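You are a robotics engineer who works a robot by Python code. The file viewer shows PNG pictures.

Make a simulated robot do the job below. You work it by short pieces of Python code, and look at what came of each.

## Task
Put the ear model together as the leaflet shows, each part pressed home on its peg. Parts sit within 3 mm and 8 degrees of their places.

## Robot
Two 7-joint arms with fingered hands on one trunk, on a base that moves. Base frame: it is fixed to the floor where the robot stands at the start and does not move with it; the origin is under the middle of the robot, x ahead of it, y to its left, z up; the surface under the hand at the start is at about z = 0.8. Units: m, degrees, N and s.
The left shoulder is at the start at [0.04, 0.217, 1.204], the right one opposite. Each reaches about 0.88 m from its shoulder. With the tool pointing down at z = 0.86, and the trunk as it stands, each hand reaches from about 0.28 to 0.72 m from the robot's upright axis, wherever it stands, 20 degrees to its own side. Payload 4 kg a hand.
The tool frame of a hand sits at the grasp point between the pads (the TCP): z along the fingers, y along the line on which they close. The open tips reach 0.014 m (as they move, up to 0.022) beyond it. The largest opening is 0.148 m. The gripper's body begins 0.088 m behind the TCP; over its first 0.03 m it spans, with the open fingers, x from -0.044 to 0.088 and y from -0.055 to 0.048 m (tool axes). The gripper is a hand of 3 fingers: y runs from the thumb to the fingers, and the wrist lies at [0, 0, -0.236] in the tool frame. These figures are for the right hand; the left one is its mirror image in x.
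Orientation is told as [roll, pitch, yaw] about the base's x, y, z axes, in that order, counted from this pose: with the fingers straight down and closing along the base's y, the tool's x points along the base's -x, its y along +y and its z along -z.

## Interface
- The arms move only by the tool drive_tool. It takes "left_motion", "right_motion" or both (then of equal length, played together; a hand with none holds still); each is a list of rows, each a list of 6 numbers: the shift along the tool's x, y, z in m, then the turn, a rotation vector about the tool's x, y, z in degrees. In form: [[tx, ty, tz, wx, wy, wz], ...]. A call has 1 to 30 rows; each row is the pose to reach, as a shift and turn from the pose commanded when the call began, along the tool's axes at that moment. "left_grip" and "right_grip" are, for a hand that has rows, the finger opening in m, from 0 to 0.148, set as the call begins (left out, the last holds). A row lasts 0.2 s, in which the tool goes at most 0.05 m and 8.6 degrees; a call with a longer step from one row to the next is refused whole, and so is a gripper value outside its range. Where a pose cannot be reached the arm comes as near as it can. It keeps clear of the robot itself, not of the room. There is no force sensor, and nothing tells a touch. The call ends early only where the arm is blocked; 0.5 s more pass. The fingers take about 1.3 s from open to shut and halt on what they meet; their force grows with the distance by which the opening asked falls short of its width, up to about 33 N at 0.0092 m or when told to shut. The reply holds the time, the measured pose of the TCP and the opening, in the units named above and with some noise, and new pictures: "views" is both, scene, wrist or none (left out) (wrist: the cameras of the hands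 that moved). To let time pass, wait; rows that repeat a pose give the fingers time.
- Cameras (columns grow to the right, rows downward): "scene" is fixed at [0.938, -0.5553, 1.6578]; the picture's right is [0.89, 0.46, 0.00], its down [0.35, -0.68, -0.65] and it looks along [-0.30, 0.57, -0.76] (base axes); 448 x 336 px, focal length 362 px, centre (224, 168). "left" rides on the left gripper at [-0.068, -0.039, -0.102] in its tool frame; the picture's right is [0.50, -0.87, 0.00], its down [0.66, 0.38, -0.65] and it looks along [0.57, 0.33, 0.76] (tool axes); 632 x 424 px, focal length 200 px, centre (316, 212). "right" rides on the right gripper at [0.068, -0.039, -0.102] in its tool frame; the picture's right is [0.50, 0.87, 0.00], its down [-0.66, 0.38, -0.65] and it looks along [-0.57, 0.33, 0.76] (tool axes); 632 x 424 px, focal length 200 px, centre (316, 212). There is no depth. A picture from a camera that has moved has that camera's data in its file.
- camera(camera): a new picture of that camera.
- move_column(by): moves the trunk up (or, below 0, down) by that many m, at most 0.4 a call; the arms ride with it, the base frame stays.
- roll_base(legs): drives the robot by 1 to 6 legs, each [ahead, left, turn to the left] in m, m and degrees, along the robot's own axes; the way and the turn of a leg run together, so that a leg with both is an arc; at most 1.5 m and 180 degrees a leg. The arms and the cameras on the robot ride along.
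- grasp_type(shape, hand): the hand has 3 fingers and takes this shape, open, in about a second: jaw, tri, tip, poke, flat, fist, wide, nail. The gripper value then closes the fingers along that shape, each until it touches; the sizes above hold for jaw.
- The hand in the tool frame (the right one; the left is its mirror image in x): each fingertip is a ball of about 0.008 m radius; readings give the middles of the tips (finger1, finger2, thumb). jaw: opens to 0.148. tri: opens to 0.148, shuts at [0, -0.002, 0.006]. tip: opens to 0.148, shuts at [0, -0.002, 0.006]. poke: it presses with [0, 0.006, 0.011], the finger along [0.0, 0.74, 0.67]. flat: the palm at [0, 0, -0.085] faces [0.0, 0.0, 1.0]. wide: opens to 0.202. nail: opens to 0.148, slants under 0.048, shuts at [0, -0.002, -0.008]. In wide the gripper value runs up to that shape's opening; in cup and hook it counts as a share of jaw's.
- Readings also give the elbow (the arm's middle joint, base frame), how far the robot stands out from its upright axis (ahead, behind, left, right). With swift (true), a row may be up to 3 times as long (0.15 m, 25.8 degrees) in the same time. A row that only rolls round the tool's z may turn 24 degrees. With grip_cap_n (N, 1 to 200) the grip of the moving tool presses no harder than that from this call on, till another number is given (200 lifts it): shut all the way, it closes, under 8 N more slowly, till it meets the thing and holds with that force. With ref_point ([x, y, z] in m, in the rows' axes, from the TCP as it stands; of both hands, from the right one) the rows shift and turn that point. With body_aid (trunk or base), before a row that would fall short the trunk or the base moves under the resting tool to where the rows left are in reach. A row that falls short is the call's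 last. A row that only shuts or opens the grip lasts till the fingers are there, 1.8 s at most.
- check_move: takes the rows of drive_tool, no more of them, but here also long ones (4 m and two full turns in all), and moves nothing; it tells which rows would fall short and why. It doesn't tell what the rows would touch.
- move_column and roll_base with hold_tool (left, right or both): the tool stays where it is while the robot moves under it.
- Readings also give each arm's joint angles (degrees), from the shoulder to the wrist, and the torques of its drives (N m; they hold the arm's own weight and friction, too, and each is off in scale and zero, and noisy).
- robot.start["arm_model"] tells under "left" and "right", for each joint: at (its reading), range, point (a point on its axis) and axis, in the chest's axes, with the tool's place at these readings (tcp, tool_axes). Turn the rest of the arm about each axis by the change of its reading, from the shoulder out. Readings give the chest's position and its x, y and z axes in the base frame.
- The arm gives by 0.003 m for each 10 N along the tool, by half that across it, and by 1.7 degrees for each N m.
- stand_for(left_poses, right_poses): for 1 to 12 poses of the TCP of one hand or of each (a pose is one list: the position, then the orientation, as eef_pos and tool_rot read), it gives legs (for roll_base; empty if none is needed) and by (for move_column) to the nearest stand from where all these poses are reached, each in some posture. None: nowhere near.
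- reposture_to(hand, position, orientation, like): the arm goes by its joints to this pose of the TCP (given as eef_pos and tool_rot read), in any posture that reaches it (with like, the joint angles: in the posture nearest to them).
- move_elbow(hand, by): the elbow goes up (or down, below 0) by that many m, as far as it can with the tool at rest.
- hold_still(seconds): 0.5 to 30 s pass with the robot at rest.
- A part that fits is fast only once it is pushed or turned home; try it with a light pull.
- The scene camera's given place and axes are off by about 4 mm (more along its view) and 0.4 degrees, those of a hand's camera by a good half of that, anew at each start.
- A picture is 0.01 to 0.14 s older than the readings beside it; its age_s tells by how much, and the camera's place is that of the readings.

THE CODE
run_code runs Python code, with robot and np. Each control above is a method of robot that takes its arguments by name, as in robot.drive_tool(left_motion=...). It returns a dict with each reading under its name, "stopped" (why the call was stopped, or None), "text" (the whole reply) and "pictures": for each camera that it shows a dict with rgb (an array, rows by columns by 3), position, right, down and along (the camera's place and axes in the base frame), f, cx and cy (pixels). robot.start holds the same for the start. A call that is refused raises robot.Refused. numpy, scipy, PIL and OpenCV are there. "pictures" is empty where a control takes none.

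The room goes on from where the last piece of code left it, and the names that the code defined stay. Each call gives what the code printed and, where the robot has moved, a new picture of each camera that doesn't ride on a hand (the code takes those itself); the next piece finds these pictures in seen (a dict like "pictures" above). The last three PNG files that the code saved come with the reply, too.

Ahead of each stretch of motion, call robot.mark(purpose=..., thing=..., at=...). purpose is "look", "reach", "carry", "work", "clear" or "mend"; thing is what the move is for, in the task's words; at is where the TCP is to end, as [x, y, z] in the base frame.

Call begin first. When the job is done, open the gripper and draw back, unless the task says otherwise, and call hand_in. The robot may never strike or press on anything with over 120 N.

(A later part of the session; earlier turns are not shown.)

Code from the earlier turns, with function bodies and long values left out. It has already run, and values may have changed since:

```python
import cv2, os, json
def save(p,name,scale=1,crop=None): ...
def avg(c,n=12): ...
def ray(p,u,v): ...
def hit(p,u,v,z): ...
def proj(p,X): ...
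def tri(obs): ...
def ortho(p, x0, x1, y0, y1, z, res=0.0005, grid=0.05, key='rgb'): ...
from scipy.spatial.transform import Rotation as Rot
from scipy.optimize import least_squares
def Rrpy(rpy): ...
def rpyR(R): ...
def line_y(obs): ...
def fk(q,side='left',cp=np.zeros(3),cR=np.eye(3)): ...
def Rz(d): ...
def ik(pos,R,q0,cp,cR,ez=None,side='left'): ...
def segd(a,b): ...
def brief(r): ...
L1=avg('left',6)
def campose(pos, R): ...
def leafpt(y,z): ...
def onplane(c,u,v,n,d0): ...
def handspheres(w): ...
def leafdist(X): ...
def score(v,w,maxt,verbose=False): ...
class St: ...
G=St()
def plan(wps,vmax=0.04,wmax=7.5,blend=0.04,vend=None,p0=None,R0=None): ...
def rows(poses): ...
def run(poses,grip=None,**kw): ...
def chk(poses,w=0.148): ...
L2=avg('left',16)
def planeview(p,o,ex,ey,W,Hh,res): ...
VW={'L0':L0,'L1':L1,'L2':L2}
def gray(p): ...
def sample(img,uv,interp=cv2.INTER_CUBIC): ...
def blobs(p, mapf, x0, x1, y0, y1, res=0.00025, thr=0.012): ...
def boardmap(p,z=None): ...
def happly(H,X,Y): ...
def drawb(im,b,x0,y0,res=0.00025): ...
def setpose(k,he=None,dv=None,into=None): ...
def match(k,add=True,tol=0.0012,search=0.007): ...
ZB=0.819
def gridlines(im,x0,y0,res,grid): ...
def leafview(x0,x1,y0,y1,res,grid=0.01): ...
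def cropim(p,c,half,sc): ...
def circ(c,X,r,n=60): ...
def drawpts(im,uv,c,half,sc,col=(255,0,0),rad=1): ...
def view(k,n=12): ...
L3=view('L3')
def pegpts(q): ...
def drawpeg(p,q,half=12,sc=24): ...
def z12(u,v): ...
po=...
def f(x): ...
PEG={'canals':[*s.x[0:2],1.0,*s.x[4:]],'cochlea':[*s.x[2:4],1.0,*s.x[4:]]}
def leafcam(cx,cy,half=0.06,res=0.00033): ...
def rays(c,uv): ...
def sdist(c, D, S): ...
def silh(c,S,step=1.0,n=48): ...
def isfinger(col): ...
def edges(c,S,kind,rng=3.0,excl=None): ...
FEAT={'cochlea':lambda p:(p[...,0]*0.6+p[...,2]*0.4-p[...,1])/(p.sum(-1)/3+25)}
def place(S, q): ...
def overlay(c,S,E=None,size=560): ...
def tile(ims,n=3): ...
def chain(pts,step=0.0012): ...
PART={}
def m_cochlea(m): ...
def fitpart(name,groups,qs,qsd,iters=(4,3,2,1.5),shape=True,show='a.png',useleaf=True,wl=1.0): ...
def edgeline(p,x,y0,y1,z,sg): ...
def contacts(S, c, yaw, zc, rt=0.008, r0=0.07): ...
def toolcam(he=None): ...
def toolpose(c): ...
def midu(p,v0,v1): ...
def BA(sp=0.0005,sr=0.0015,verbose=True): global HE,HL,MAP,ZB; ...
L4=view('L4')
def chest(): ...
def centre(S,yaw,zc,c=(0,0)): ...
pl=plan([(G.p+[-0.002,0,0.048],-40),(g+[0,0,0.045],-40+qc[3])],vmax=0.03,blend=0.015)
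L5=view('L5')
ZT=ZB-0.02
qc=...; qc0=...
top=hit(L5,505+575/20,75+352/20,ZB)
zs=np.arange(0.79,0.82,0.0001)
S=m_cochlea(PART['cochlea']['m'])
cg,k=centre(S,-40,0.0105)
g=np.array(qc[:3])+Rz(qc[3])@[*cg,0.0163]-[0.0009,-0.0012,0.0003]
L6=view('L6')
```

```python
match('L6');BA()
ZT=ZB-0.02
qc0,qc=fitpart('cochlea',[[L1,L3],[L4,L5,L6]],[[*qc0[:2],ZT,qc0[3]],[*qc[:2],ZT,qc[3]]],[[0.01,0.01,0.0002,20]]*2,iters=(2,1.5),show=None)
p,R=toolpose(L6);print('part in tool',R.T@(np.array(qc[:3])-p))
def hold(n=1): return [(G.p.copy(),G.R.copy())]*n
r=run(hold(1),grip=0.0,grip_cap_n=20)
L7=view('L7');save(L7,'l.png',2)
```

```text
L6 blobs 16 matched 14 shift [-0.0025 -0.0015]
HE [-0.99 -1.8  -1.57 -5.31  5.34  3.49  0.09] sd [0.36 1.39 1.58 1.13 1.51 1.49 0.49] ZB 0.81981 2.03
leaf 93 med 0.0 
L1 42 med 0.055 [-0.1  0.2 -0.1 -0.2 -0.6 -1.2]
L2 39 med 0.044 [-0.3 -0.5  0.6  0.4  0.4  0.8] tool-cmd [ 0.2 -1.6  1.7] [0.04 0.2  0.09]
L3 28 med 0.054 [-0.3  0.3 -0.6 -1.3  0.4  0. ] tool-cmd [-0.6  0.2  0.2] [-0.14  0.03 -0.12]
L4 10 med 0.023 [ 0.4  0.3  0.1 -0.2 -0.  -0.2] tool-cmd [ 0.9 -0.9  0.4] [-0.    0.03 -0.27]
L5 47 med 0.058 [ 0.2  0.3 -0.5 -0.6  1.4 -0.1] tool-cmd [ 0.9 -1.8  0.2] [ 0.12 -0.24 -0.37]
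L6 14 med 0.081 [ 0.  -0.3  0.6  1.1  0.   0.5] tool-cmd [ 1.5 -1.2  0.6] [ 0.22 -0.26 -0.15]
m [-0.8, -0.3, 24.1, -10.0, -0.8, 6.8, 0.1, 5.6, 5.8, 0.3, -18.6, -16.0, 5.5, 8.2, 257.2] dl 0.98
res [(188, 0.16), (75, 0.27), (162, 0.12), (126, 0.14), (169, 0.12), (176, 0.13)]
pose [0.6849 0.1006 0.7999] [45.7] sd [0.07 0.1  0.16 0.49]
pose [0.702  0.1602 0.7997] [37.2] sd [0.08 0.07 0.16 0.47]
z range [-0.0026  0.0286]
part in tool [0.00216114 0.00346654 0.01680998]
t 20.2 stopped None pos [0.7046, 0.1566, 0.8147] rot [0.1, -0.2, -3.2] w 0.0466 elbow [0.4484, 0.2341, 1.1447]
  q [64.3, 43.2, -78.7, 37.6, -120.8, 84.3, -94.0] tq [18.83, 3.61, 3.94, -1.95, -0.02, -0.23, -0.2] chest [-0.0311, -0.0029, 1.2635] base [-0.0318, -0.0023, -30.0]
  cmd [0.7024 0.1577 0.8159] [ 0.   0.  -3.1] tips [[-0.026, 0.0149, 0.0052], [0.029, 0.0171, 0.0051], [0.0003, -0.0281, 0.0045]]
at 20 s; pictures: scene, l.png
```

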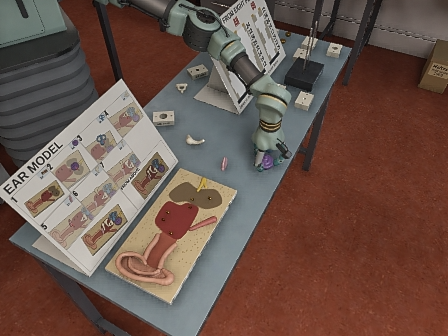

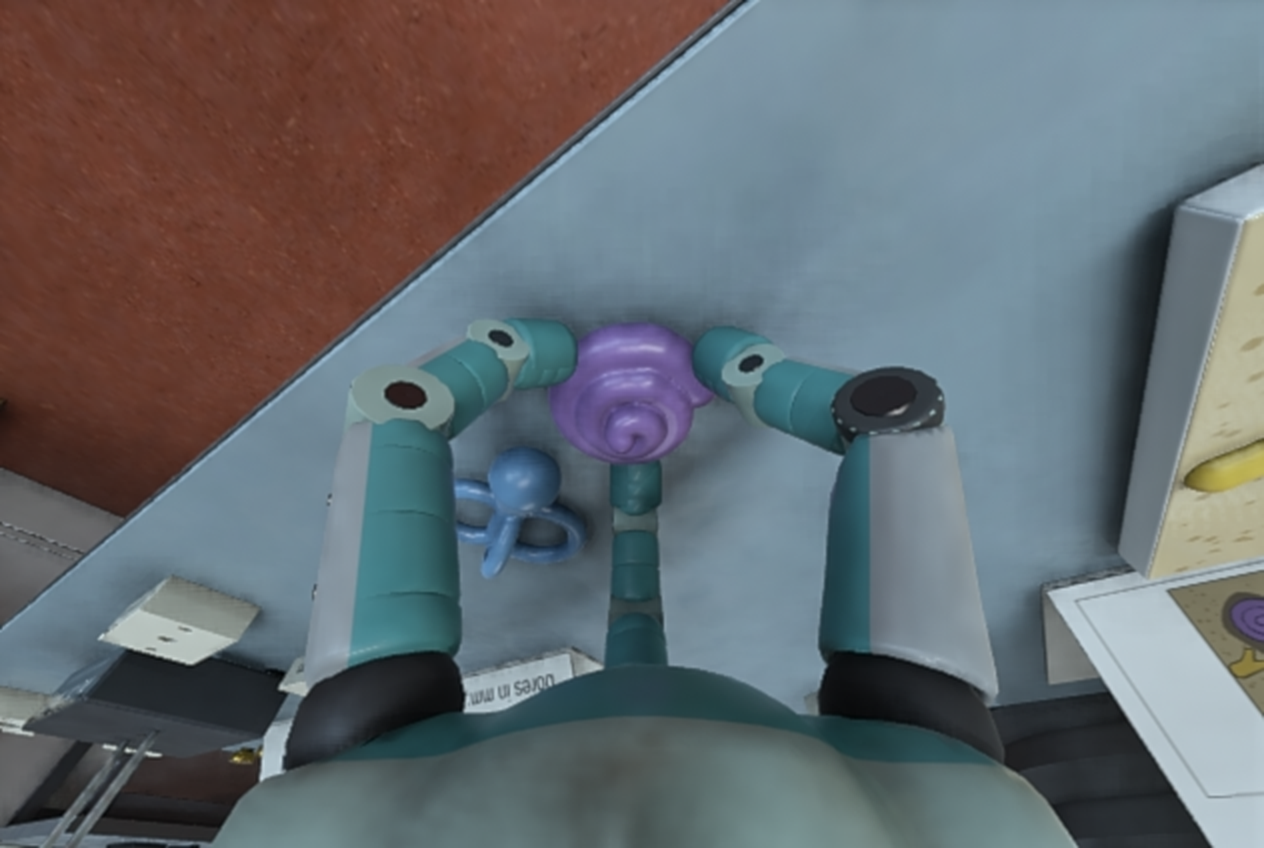

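```python
def samepose(k,k0):
    for a in ('position','right','down','along','f'): VW[k][a]=VW[k0][a]
match('L7');BA(verbose=False)
q7,=fitpart('cochlea',[[L7]],[[*qc,0,0]],[[0.01,0.01,0.001,20,2,2]],iters=(4,2.5,1.5),shape=False,show='b.png')
def qR(q): return (Rot.from_rotvec([q[4],q[5],0],degrees=True).as_matrix() if len(q)>4 else np.eye(3))@Rz(q[3])
def Rq(p,R):
    z=R[:,2];ax=np.cross([0,0,1],z);n=np.linalg.norm(ax);t=ax/n*np.arctan2(n,z[2]) if n>1e-9 else np.zeros(3)
    Y=Rot.from_rotvec(-t).as_matrix()@R;return np.array([*p,np.degrees(np.arctan2(Y[1,0],Y[0,0])),*np.degrees(t[:2])])
def inhand(c,q):
    p,R=toolpose(c);return R.T@(np.array(q[:3])-p),R.T@qR(q)
def predict(c,ih):
    p,R=toolpose(c);return Rq(p+R@ih[0],R@ih[1])
IH=inhand(L7,q7);print(IH[0])
# pegs as tie points (top centre), from the fit in L2
def pegfit():
    s=least_squares(lambda x:np.concatenate([proj(L2,pegpts([x[2*k],x[2*k+1],1.0,*x[4:]]))[i]-uv for k in (0,1) for i,uv in po[k]]),[0.58,-0.073,0.62,-0.046,0.0045,0.0024,0.008,0.0015,0.002],x_scale=0.001)
    return s.x
print(pegfit(),PEG)
```

```text
L7 blobs 15 matched 13 shift [-0.0015 -0.001 ]
res [(121, 0.09)]
pose [0.7012 0.1629 0.7998] [36.3 -0.4  0.7] sd [0.18 0.13 0.23 0.48 0.45 0.48]
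z range [-0.0026  0.0286]
[0.0029355  0.0060218  0.01618616]
[ 0.58172939 -0.07585343  0.62324723 -0.04992022  0.0044354   0.00230942
  0.00642026  0.00143724  0.00123758] {'canals': [np.float64(0.5811357695320558), np.float64(-0.07488743530283862), 1.0, np.float64(0.00443506560279274), np.float64(0.0023092030652339984), np.float64(0.006425814553367974), np.float64(0.0014372265316882024), np.float64(0.00124125986253162)], 'cochlea': [np.float64(0.622661436425883), np.float64(-0.04893317028174131), 1.0, np.float64(0.00443506560279274), np.float64(0.0023092030652339984), np.float64(0.006425814553367974), np.float64(0.0014372265316882024), np.float64(0.00124125986253162)]}
at 20 s; pictures: b.png
```

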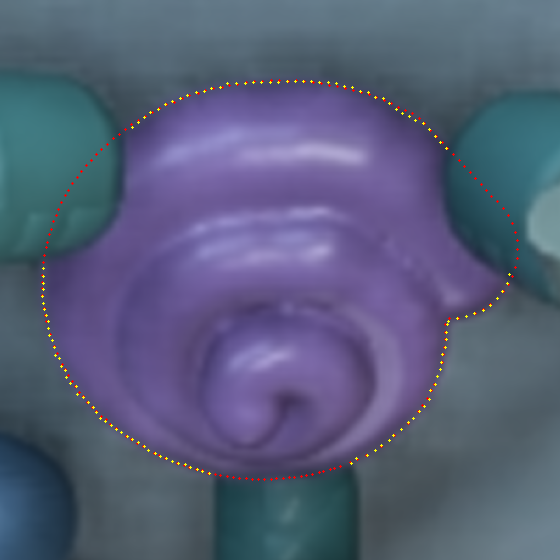

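```python
x_=pegfit();PEG['canals'][:2]=x_[:2];PEG['cochlea'][:2]=x_[2:4]
def toolfor(q,ih):
    R=qR(q)@ih[1].T;return np.array(q[:3])-R@ih[0],R
tp,tR=toolfor([*PEG['cochlea'][:2],ZB+0.013,0],IH);print(tp,rpyR(tR))
pl=plan([(G.p+[-0.004,-0.004,0.06],-5),(tp+[0.006,0.015,0.035],tR),(tp,tR)],vmax=0.035,blend=0.04);chk(pl,0.05)
robot.mark(purpose='carry',thing='cochlea',at=list(map(float,tp-[0,0,0.013])))
r=run(pl)
L8=view('L8');save(L8,'l.png',2)
```

```text
[ 0.62133782 -0.0564208   0.84883821] [  0.73265921  -0.95432515 -39.54864907]
11 every row is in reach
left fingertips at the last pose, as now bent (base frame): [[0.651, -0.061, 0.845], [0.61, -0.024, 0.844], [0.604, -0.077, 0.844]]
min leaflet clearance 0.13522406144075177
t 22.9 stopped None pos [0.6229, -0.0571, 0.8505] rot [0.5, -0.7, -39.6] w 0.0463 elbow [0.4575, 0.1659, 1.1507]
  q [69.1, 32.7, -83.3, 62.8, -131.9, 92.3, -96.6] tq [20.35, 0.08, 5.87, -1.44, -0.08, -0.24, -0.08] chest [-0.0311, -0.0029, 1.2637] base [-0.0318, -0.0022, -30.0]
  cmd [ 0.6213 -0.0564  0.8488] [  0.7  -1.  -39.5] tips [[-0.0258, 0.0147, 0.0059], [0.029, 0.0171, 0.0051], [0.0003, -0.0281, 0.0045]]
at 23 s; pictures: scene, l.png
```

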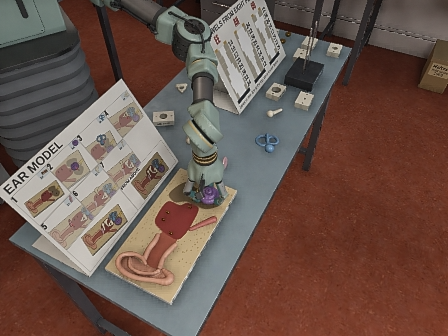

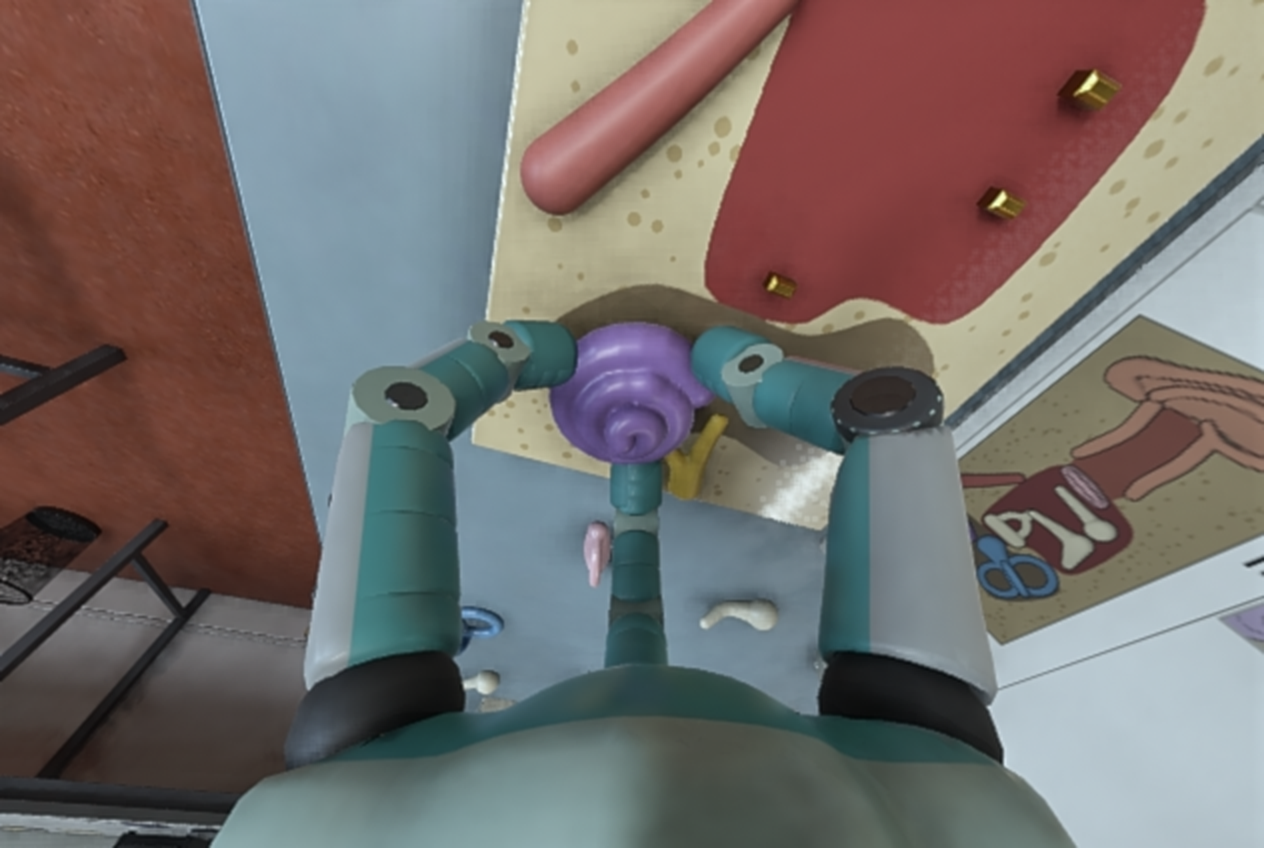

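```python
match('L8',tol=0.0015);BA();match('L8');BA()
x_=pegfit();PEG['canals'][:2]=x_[:2];PEG['cochlea'][:2]=x_[2:4];print(x_[:4],ZB)
IH=inhand(L7,fitpart('cochlea',[[L7]],[[*qc,0,0]],[[0.01,0.01,0.0005,20,1,1]],iters=(4,2.5,1.5),shape=False,show=None)[0])
qp=predict(L8,IH);print('pred',np.round(qp,4))
FEAT['cochlea2']=FEAT['cochlea']
FEAT['cochlea']=lambda p:(p[...,2]-p[...,1])/(p.sum(-1)/3+25)
q8,=fitpart('cochlea',[[L8]],[qp],[[0.003,0.003,0.0005,3,1,1]],iters=(2.5,1.5),shape=False,show='a.png')
print('rel peg',np.round((q8[:3]-[*PEG['cochlea'][:2],ZB])*1000,2))
save(ortho(L8,0.5,0.68,-0.2,-0.02,ZB,0.00017,0.01,'f32'),'b.png')
save(leafview(0.5,0.68,-0.2,-0.02,0.00017),'c.png')
```

```text
L8 blobs 34 matched 32 shift [ 0.0005 -0.    ]
HE [-0.96 -1.77 -1.41 -5.64  5.35  3.15  0.14] sd [0.34 1.38 1.57 0.91 1.31 1.33 0.49] ZB 0.81953 2.02
leaf 93 med 0.052 
L3 28 med 0.057 [-0.4  0.3 -0.7 -1.3  0.6  0. ] tool-cmd [-0.7  0.2  0.2] [-0.14  0.01 -0.12]
L4 10 med 0.015 [ 0.4  0.3  0.  -0.2  0.1 -0.1] tool-cmd [ 0.9 -0.9  0.3] [-0.    0.02 -0.27]
L5 47 med 0.059 [ 0.2  0.3 -0.6 -0.8  1.4 -0.1] tool-cmd [ 1.  -1.7  0.1] [ 0.13 -0.24 -0.37]
L6 14 med 0.104 [ 0.1 -0.2  0.5  0.9 -0.   0.4] tool-cmd [ 1.5 -1.1  0.5] [ 0.23 -0.25 -0.15]
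L7 14 med 0.094 [-0.  -0.4  0.5  0.7 -0.1  0.3] tool-cmd [ 1.3 -1.2  0. ] [ 0.25 -0.26 -0.14]
L8 32 med 0.041 [ 0.4  0.2 -0.1  0.5 -0.1 -0.5] tool-cmd [ 0.9 -0.7  1.2] [ 0.07  0.22 -0.07]
L8 blobs 34 matched 32 shift [-0. -0.]
HE [-0.96 -1.76 -1.4  -5.64  5.37  3.13  0.14] sd [0.34 1.38 1.57 0.91 1.31 1.33 0.49] ZB 0.81953 2.02
leaf 93 med 0.052 
L3 28 med 0.057 [-0.4  0.3 -0.7 -1.3  0.6  0. ] tool-cmd [-0.7  0.2  0.2] [-0.14  0.01 -0.12]
L4 10 med 0.015 [ 0.4  0.3  0.  -0.2  0.1 -0.1] tool-cmd [ 0.9 -0.9  0.3] [-0.    0.02 -0.27]
L5 47 med 0.059 [ 0.2  0.3 -0.6 -0.8  1.4 -0.1] tool-cmd [ 1.  -1.7  0.1] [ 0.13 -0.24 -0.37]
L6 14 med 0.104 [ 0.1 -0.2  0.5  0.9 -0.   0.4] tool-cmd [ 1.5 -1.1  0.5] [ 0.23 -0.25 -0.14]
L7 14 med 0.094 [-0.  -0.4  0.5  0.7 -0.1  0.3] tool-cmd [ 1.3 -1.2  0. ] [ 0.25 -0.26 -0.14]
L8 32 med 0.041 [ 0.4  0.2 -0.1  0.5 -0.1 -0.5] tool-cmd [ 0.9 -0.7  1.2] [ 0.06  0.22 -0.07]
[ 0.58151079 -0.07589602  0.62305197 -0.0499909 ] 0.8195343657978196
res [(121, 0.09)]
pose [0.7012 0.1628 0.7996] [36.3 -0.4  0.5] sd [0.17 0.12 0.2  0.46 0.41 0.43]
z range [-0.0026  0.0286]
pred [ 0.6241 -0.0506  0.8337 -0.1181 -0.0095  0.0434]
res [(118, 0.15)]
pose [ 0.6237 -0.0513  0.8341] [-0.3  0.1  1.6] sd [0.09 0.22 0.24 0.56 0.44 0.54]
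z range [-0.0026  0.0286]
rel peg [ 0.63 -1.3  14.52]
at 23 s; pictures: a.png, b.png, c.png
```

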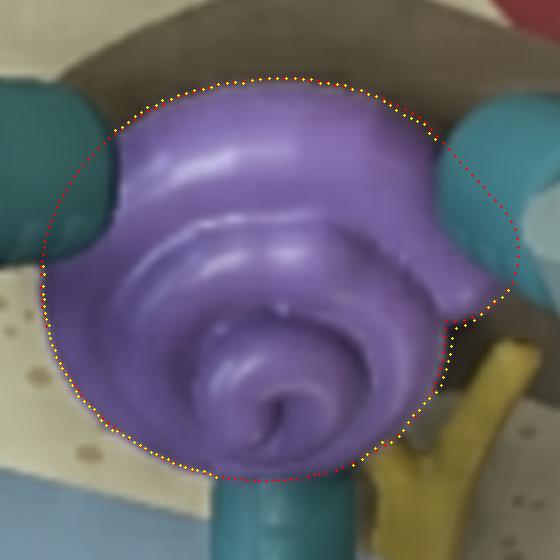

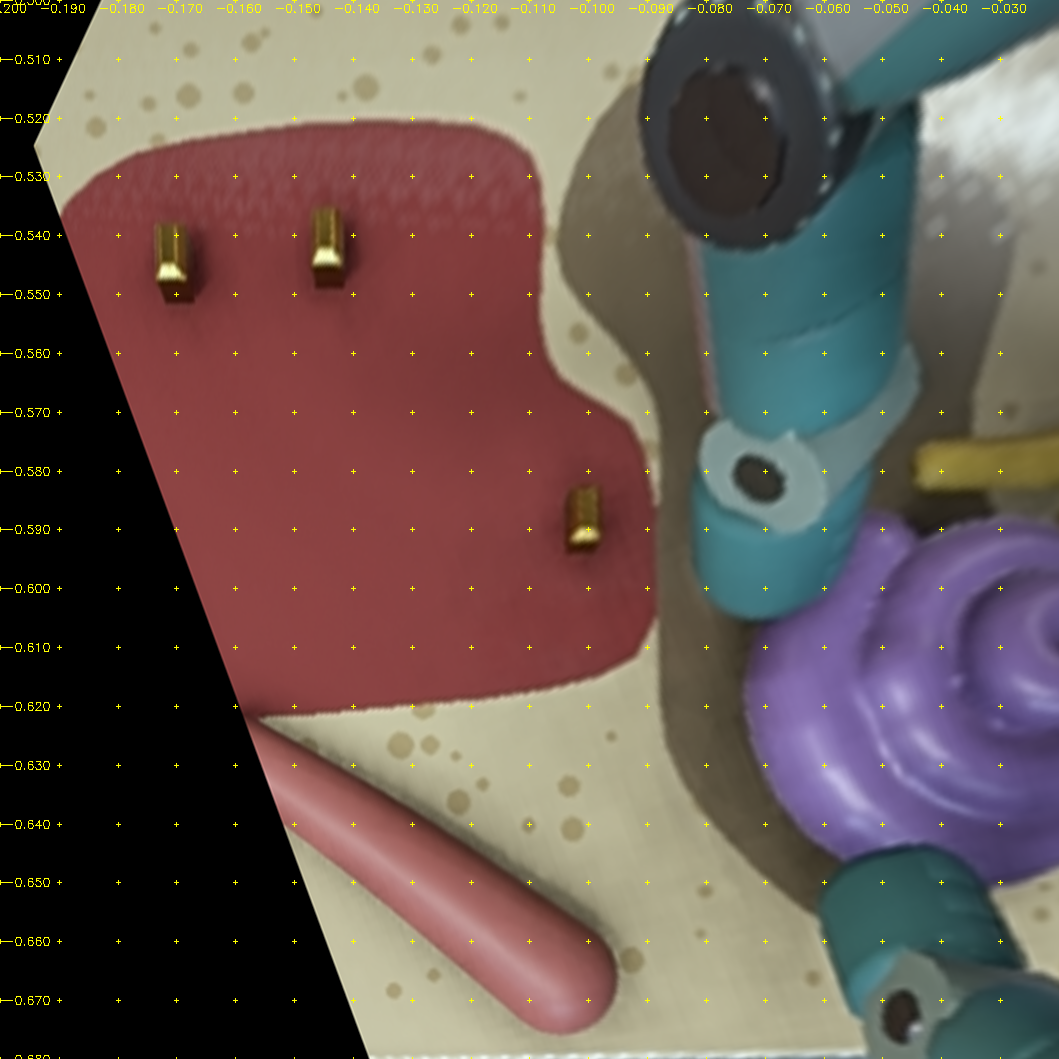

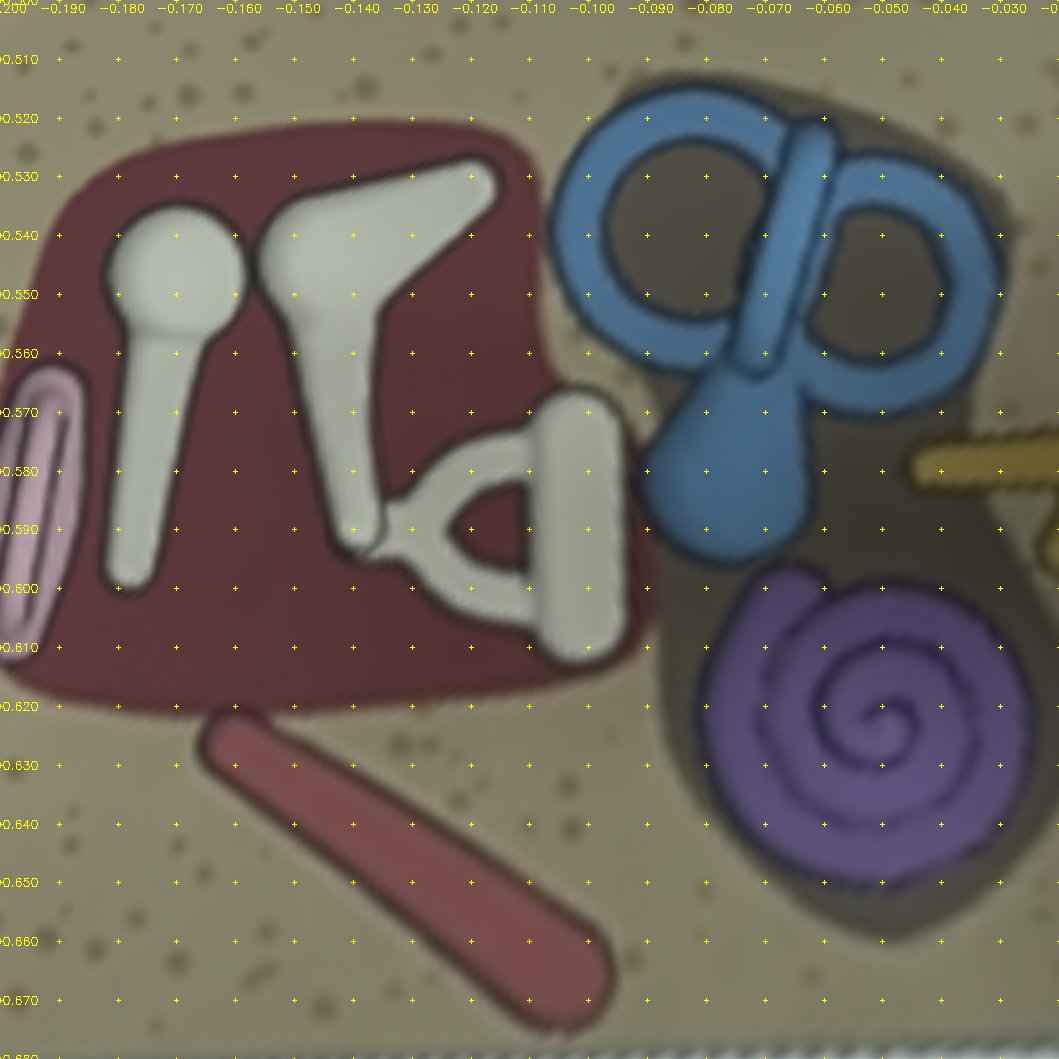

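```python
FEAT['cochlea']=FEAT['cochlea2']
def delta(qnow,qgoal,tilt=True):
    # commanded pose that moves the held part from qnow to qgoal
    qn=np.array(list(qnow)+[0,0])[:6];qg=np.array(list(qgoal)+[0,0])[:6]
    if not tilt: qg[4:]=qn[4:]
    dR=qR(qg)@qR(qn).T
    return qg[:3]+dR@(G.p-qn[:3]),dR@G.R
goal=np.array([PEG['cochlea'][0]+0.0003,PEG['cochlea'][1]+0.0002,ZB,0])
w1=delta(qp,goal+[0,0,0.009,0],False);w2=delta(qp,goal+[0,0,0.003,0],False)
pl=plan([w1,w2],vmax=0.004,blend=0.002);print(len(pl))
robot.mark(purpose='carry',thing='cochlea',at=list(map(float,w2[0]-[0,0,0.003])))
r=run(pl)
L9=view('L9');save(L9,'l.png',2)
match('L9');BA()
def relpeg(name,q): return np.round(np.r_[(np.array(q[:3])-[*PEG[name][:2],ZB])*1000,q[3:]],2)
x_=pegfit();PEG['canals'][:2]=x_[:2];PEG['cochlea'][:2]=x_[2:4]
qp=predict(L9,IH);print('pred',relpeg('cochlea',qp))
q9,=fitpart('cochlea',[[L9]],[qp],[[0.003,0.003,0.003,3,2,2]],iters=(3,1.5),shape=False,show=None);print('fit',relpeg('cochlea',q9))
save(np.hstack([cropim(p,(316,200),55,5) for p in (L7,L8,L9)]),'a.png')
```

```text
5
t 24.3 stopped None pos [0.6229, -0.0561, 0.8388] rot [0.6, -0.9, -39.6] w 0.0463 elbow [0.4544, 0.1632, 1.1455]
  q [68.0, 32.2, -83.1, 61.7, -131.9, 90.9, -96.5] tq [20.33, 0.79, 5.36, -1.37, 0.04, -0.18, -0.12] chest [-0.0311, -0.0029, 1.2637] base [-0.0318, -0.0023, -30.0]
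  cmd [ 0.6206 -0.0556  0.8377] [  0.7  -1.  -39.4] tips [[-0.0258, 0.0151, 0.0049], [0.029, 0.0171, 0.0051], [0.0003, -0.0281, 0.0045]]
L9 blobs 33 matched 29 shift [-0.0005  0.0005]
HE [-0.96 -1.79 -1.46 -5.6   5.35  3.35  0.15] sd [0.33 1.38 1.57 0.86 1.23 1.27 0.49] ZB 0.81943 2.01
leaf 93 med 0.05 
L4 10 med 0.017 [ 0.4  0.2 -0.  -0.2  0.2 -0.1] tool-cmd [ 0.9 -1.   0.2] [-0.    0.02 -0.28]
L5 47 med 0.059 [ 0.3  0.3 -0.6 -0.7  1.5 -0. ] tool-cmd [ 1.  -1.7  0.1] [ 0.13 -0.24 -0.37]
L6 14 med 0.104 [ 0.1 -0.2  0.5  0.9  0.   0.4] tool-cmd [ 1.6 -1.1  0.4] [ 0.23 -0.26 -0.15]
L7 14 med 0.094 [-0.  -0.4  0.4  0.7 -0.   0.3] tool-cmd [ 1.4 -1.2  0. ] [ 0.25 -0.26 -0.14]
L8 32 med 0.057 [ 0.4  0.1 -0.2  0.5 -0.1  0. ] tool-cmd [ 0.9 -0.8  1.1] [ 0.07  0.22 -0.1 ]
L9 31 med 0.055 [-0.   0.5  0.3 -0.3 -0.1 -1.2] tool-cmd [ 0.8 -1.   0.7] [-0.01  0.18 -0.2 ]
pred [ 0.25 -0.06  2.7  -0.13 -0.08 -0.  ]
res [(119, 0.15)]
pose [ 0.6238 -0.0517  0.824 ] [ 1.  -2.7  2.6] sd [0.09 0.24 0.28 0.52 0.45 0.48]
z range [-0.0026  0.0286]
fit [ 0.77 -1.61  4.53  1.04 -2.74  2.58]
at 24 s; pictures: scene, l.png, a.png
```

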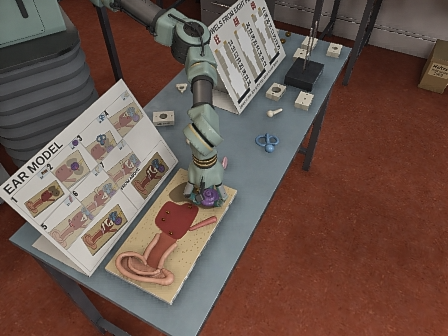

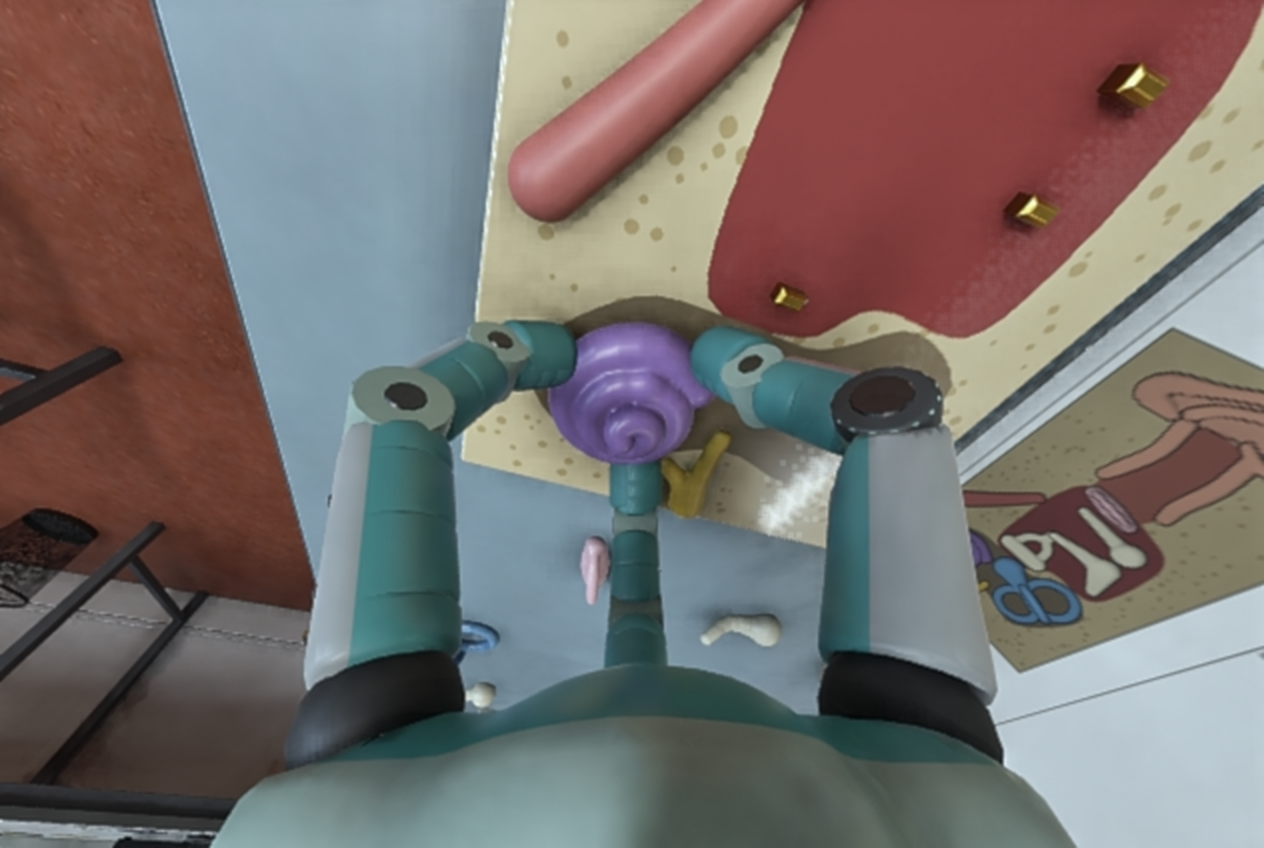

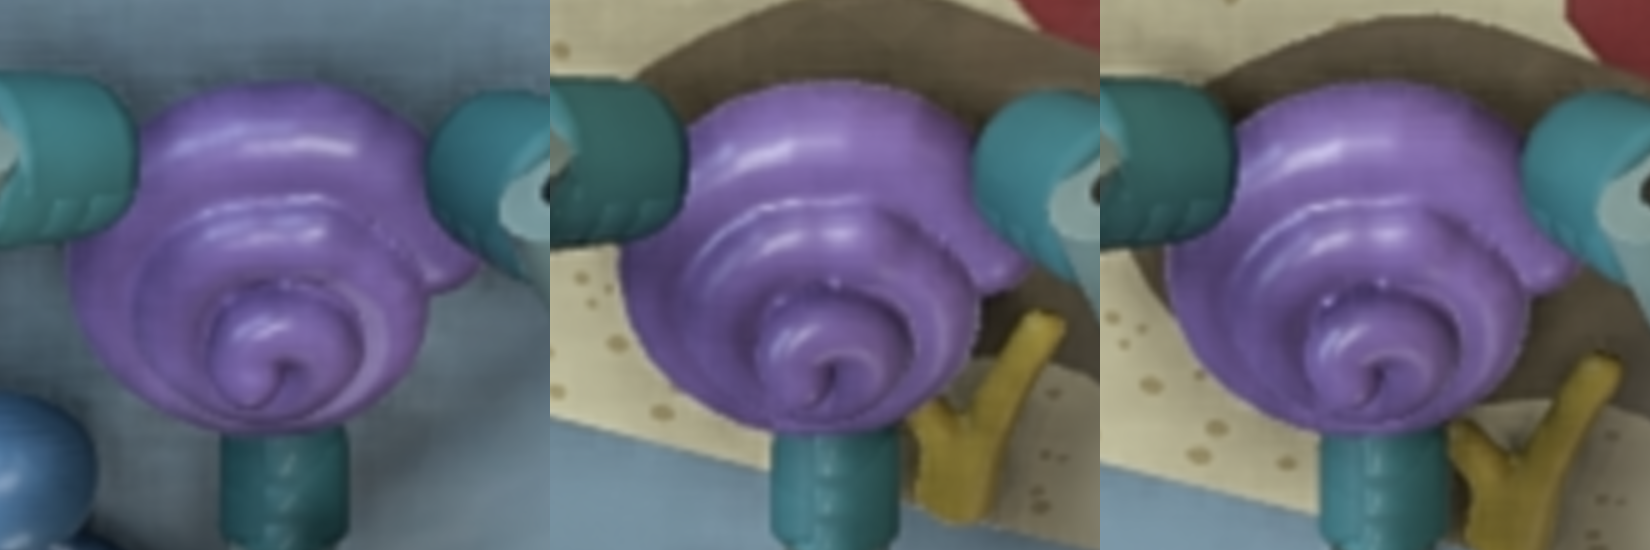

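```python
robot.mark(purpose='work',thing='cochlea',at=list(map(float,G.p-[0,0,0.006])))
p0=G.p.copy()
r=run([(p0-[0,0,d],G.R) for d in (0.002,0.004,0.006)])
L10=view('L10');save(L10,'l.png',2)
match('L10');BA()
qp=predict(L10,IH);print('pred',relpeg('cochlea',qp))
q9,=fitpart('cochlea',[[L10]],[qp],[[0.003,0.003,0.003,3,0.5,0.5]],iters=(3,1.5),shape=False,show=None);print('fit',relpeg('cochlea',q9))
save(np.hstack([cropim(p,(316,200),55,5) for p in (L8,L9,L10)]),'a.png')
```

```text
t 25.2 stopped None pos [0.6221, -0.0564, 0.8361] rot [0.5, -0.9, -39.6] w 0.0466 elbow [0.4568, 0.1635, 1.1442]
  q [67.7, 32.0, -83.1, 61.2, -131.8, 90.4, -96.6] tq [16.26, 0.19, 3.81, -1.53, 0.09, -0.26, -0.21] chest [-0.0312, -0.0028, 1.2638] base [-0.0317, -0.0022, -30.0]
  cmd [ 0.6206 -0.0556  0.8317] [  0.7  -1.  -39.4] tips [[-0.0264, 0.0161, 0.0046], [0.029, 0.0171, 0.0051], [0.0003, -0.0281, 0.0045]]
L10 blobs 29 matched 28 shift [-0.0005  0.001 ]
HE [-0.97 -1.83 -1.52 -5.57  5.33  3.43  0.15] sd [0.33 1.38 1.57 0.82 1.17 1.22 0.48] ZB 0.81933 2.01
leaf 93 med 0.051 
L5 47 med 0.059 [ 0.3  0.3 -0.7 -0.7  1.5 -0. ] tool-cmd [ 1.  -1.7  0. ] [ 0.13 -0.24 -0.37]
L6 14 med 0.104 [ 0.1 -0.2  0.4  0.9  0.1  0.3] tool-cmd [ 1.6 -1.1  0.4] [ 0.23 -0.26 -0.14]
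L7 14 med 0.094 [ 0.  -0.4  0.4  0.6  0.1  0.3] tool-cmd [ 1.4 -1.2 -0. ] [ 0.25 -0.27 -0.14]
L8 32 med 0.06 [ 0.4 -0.1 -0.3  0.4 -0.1  0.1] tool-cmd [ 0.9 -0.9  1. ] [ 0.07  0.22 -0.1 ]
L9 31 med 0.055 [-0.   0.3  0.2 -0.4 -0.1 -1.1] tool-cmd [ 0.8 -1.1  0.7] [-0.01  0.17 -0.2 ]
L10 28 med 0.044 [-0.   0.5  0.4 -0.  -0.3 -0.2] tool-cmd [ 1.1 -1.5  3.7] [-0.08  0.16 -0.21]
pred [ 0.51 -0.54 -0.26 -0.14 -0.15 -0.02]
res [(119, 0.16)]
pose [ 0.6242 -0.0513  0.8204] [-1.3 -0.9  0.9] sd [0.08 0.18 0.22 0.51 0.34 0.38]
z range [-0.0026  0.0286]
fit [ 1.14 -1.18  1.04 -1.31 -0.86  0.88]
at 25 s; pictures: scene, l.png, a.png
```

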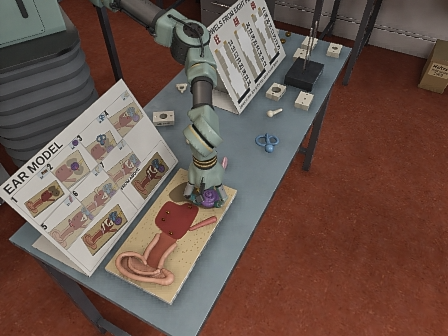

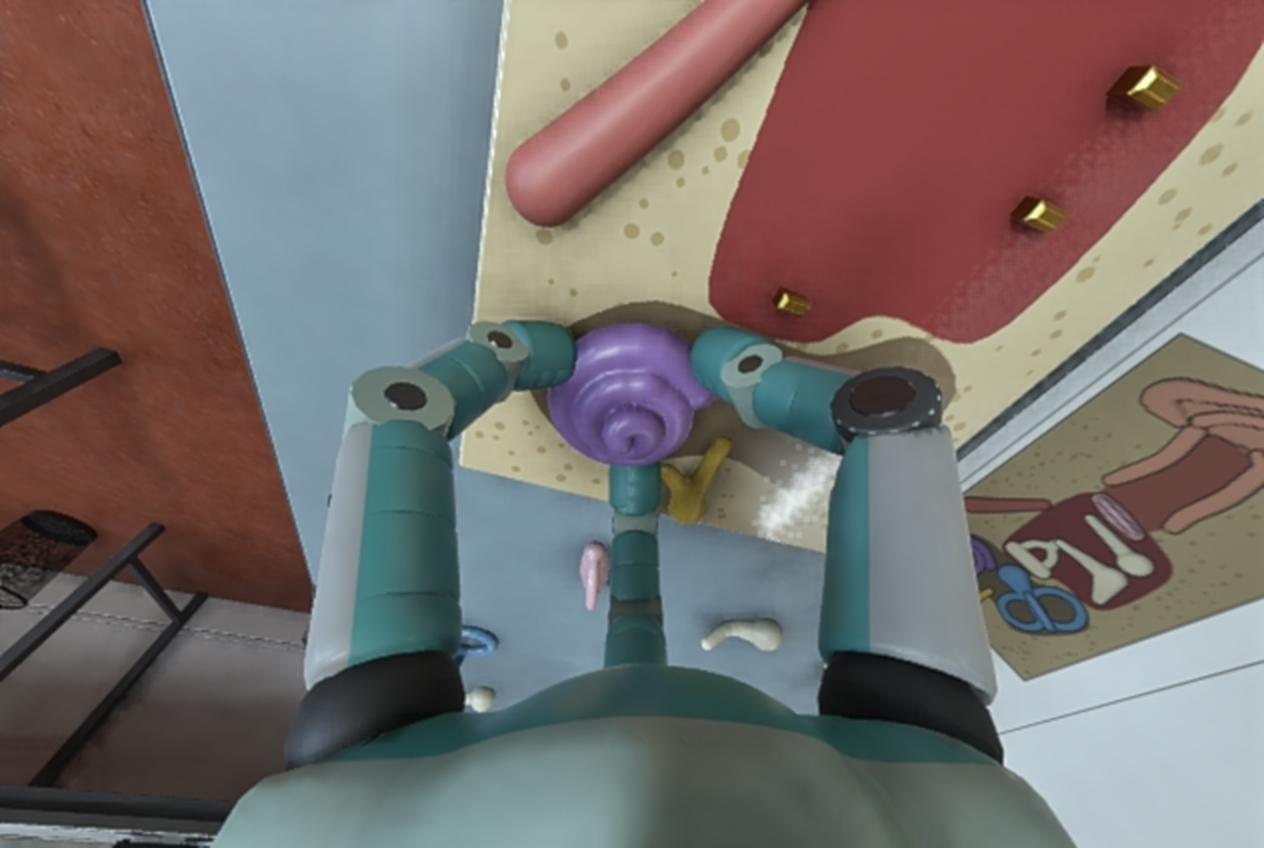

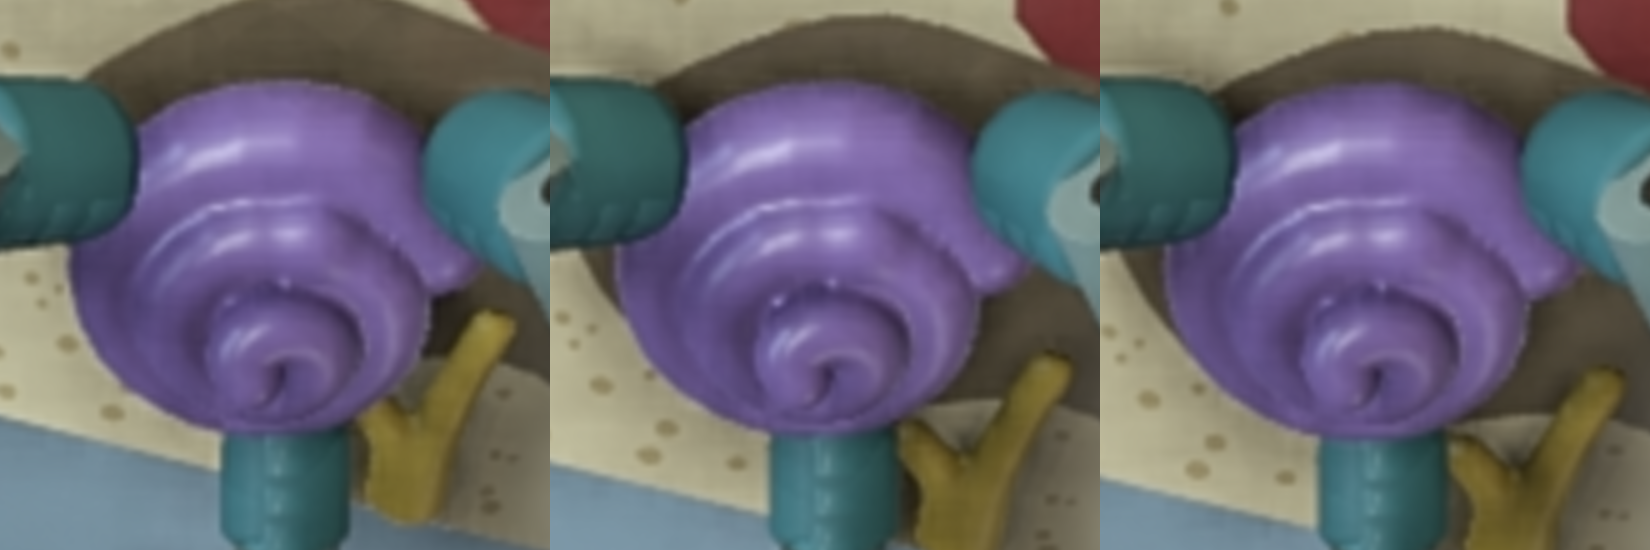

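```python
p0=G.p.copy()
r=run([(p0-[0,0,d],G.R) for d in (0.0015,0.003)])
L11=view('L11')
match('L11');BA()
qp=predict(L11,IH);print('pred',relpeg('cochlea',qp))
def shift(pa,pb,c,half):
    # image shift of a patch from pa to pb (px)
    A=cropim(pa,c,half,4).astype(np.float32).mean(2);B=cropim(pb,c,half,4).astype(np.float32).mean(2)
    W=np.eye(2,3,dtype=np.float32);_,W=cv2.findTransformECC(A,B,W,cv2.MOTION_TRANSLATION,(3,100,1e-6),None,5);return np.round(W[:,2]/4,2)
for p in (L9,L10,L11): print('part shift in picture',shift(L8,p,(314,208),17))
save(np.hstack([cropim(p,(316,200),55,5) for p in (L9,L10,L11)]),'a.png')
```

```text
t 25.9 stopped None pos [0.6223, -0.0566, 0.8356] rot [0.5, -1.0, -39.6] w 0.0468 elbow [0.4568, 0.1635, 1.1442]
  q [67.7, 31.9, -83.0, 61.0, -131.7, 90.3, -96.6] tq [13.67, -0.61, 3.07, -2.07, -0.13, -0.76, -0.19] chest [-0.0313, -0.0027, 1.2638] base [-0.0317, -0.0022, -30.0]
  cmd [ 0.6206 -0.0556  0.8287] [  0.7  -1.  -39.4] tips [[-0.0264, 0.0161, 0.0046], [0.0286, 0.0176, 0.0051], [0.0003, -0.0281, 0.0045]]
L11 blobs 28 matched 28 shift [-0.0005  0.0005]
HE [-0.97 -1.85 -1.59 -5.47  5.35  3.54  0.15] sd [0.32 1.37 1.57 0.8  1.13 1.19 0.48] ZB 0.81928 2.01
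leaf 93 med 0.051 
L6 14 med 0.104 [ 0.2 -0.3  0.4  0.9  0.2  0.3] tool-cmd [ 1.6 -1.1  0.3] [ 0.23 -0.27 -0.14]
L7 14 med 0.094 [ 0.  -0.4  0.4  0.6  0.1  0.2] tool-cmd [ 1.4 -1.2 -0.1] [ 0.25 -0.27 -0.14]
L8 32 med 0.06 [ 0.4 -0.1 -0.3  0.4 -0.1  0.2] tool-cmd [ 0.9 -1.   0.9] [ 0.07  0.22 -0.1 ]
L9 31 med 0.05 [-0.   0.3  0.1 -0.4 -0.1 -1.1] tool-cmd [ 0.9 -1.2  0.6] [-0.01  0.17 -0.2 ]
L10 28 med 0.041 [-0.   0.4  0.4 -0.  -0.3 -0.1] tool-cmd [ 1.1 -1.6  3.6] [-0.08  0.16 -0.21]
L11 28 med 0.031 [-0.1  0.5  0.4 -0.4 -0.2 -0.2] tool-cmd [ 1.3 -1.8  6.2] [-0.16  0.15 -0.2 ]
pred [ 0.73 -0.86 -0.73 -0.13 -0.23 -0.03]
part shift in picture [-0.42  0.11]
part shift in picture [-0.83  0.42]
part shift in picture [-0.67  1.13]
at 26 s; pictures: scene, a.png
```

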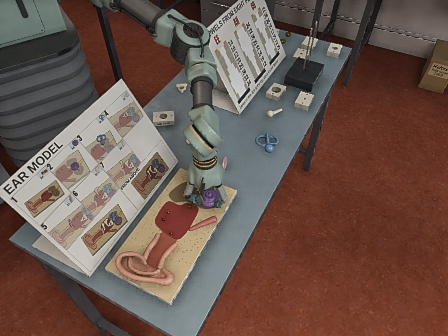

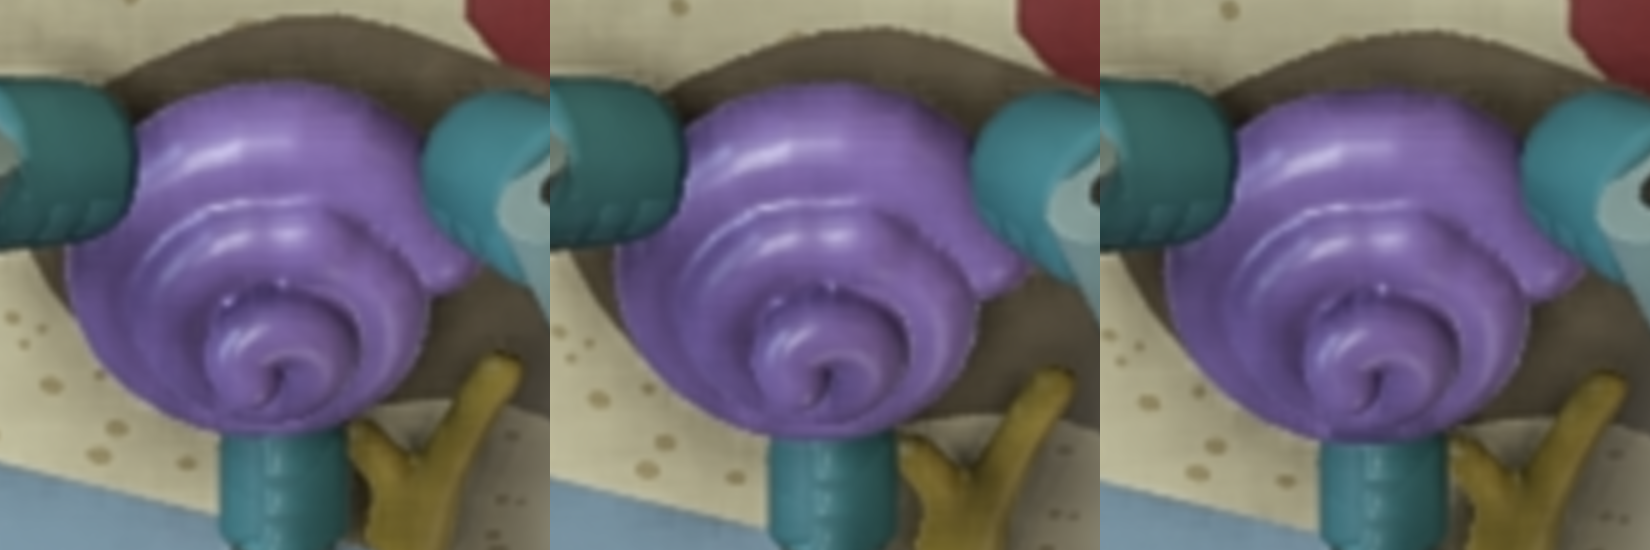

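```python
p0=G.p.copy()
robot.mark(purpose='work',thing='cochlea',at=list(map(float,G.p+[0,0,0.008])))
r=run([(p0+[0,0,d],G.R) for d in (0.004,0.008)])
L12=view('L12')
match('L12');BA()
qp=predict(L12,IH);print('pred',relpeg('cochlea',qp))
for p in (L11,L12): print('part shift in picture',shift(L8,p,(314,208),17))
save(np.hstack([cropim(p,(316,200),55,5) for p in (L10,L11,L12)]),'a.png')
```

```text
t 26.6 stopped None pos [0.622, -0.0564, 0.8366] rot [0.5, -0.8, -39.7] w 0.0467 elbow [0.4546, 0.1638, 1.1457]
  q [67.9, 32.0, -83.2, 61.2, -131.7, 90.5, -96.6] tq [20.6, 1.57, 4.72, -0.64, 0.25, 0.54, -0.12] chest [-0.0311, -0.0027, 1.2636] base [-0.0318, -0.0022, -30.0]
  cmd [ 0.6206 -0.0556  0.8367] [  0.7  -1.  -39.4] tips [[-0.0264, 0.0161, 0.0046], [0.0293, 0.0169, 0.0049], [0.0003, -0.0281, 0.0045]]
L12 blobs 32 matched 31 shift [-0.      0.0005]
HE [-0.96 -1.86 -1.61 -5.41  5.36  3.56  0.15] sd [0.32 1.37 1.57 0.78 1.1  1.16 0.48] ZB 0.81922 2.01
leaf 93 med 0.05 
L7 14 med 0.094 [ 0.1 -0.4  0.3  0.6  0.2  0.2] tool-cmd [ 1.5 -1.2 -0.1] [ 0.25 -0.28 -0.14]
L8 32 med 0.062 [ 0.4 -0.2 -0.4  0.4 -0.1  0.2] tool-cmd [ 0.9 -1.   0.9] [ 0.07  0.22 -0.1 ]
L9 31 med 0.052 [-0.   0.2  0.1 -0.4 -0.1 -1.1] tool-cmd [ 0.9 -1.3  0.6] [-0.01  0.17 -0.2 ]
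L10 28 med 0.041 [-0.   0.4  0.3 -0.1 -0.3 -0.1] tool-cmd [ 1.1 -1.6  3.6] [-0.08  0.16 -0.21]
L11 28 med 0.033 [-0.1  0.4  0.4 -0.4 -0.2 -0.1] tool-cmd [ 1.3 -1.8  6.1] [-0.15  0.16 -0.2 ]
L12 31 med 0.042 [-0.   0.4  0.3 -0.1 -0.1  0.1] tool-cmd [ 1.  -1.7 -0.9] [-0.03  0.21 -0.31]
pred [ 0.45 -0.69  0.2  -0.24 -0.11  0.03]
part shift in picture [-0.67  1.13]
part shift in picture [-0.92  0.01]
at 27 s; pictures: scene, a.png
```

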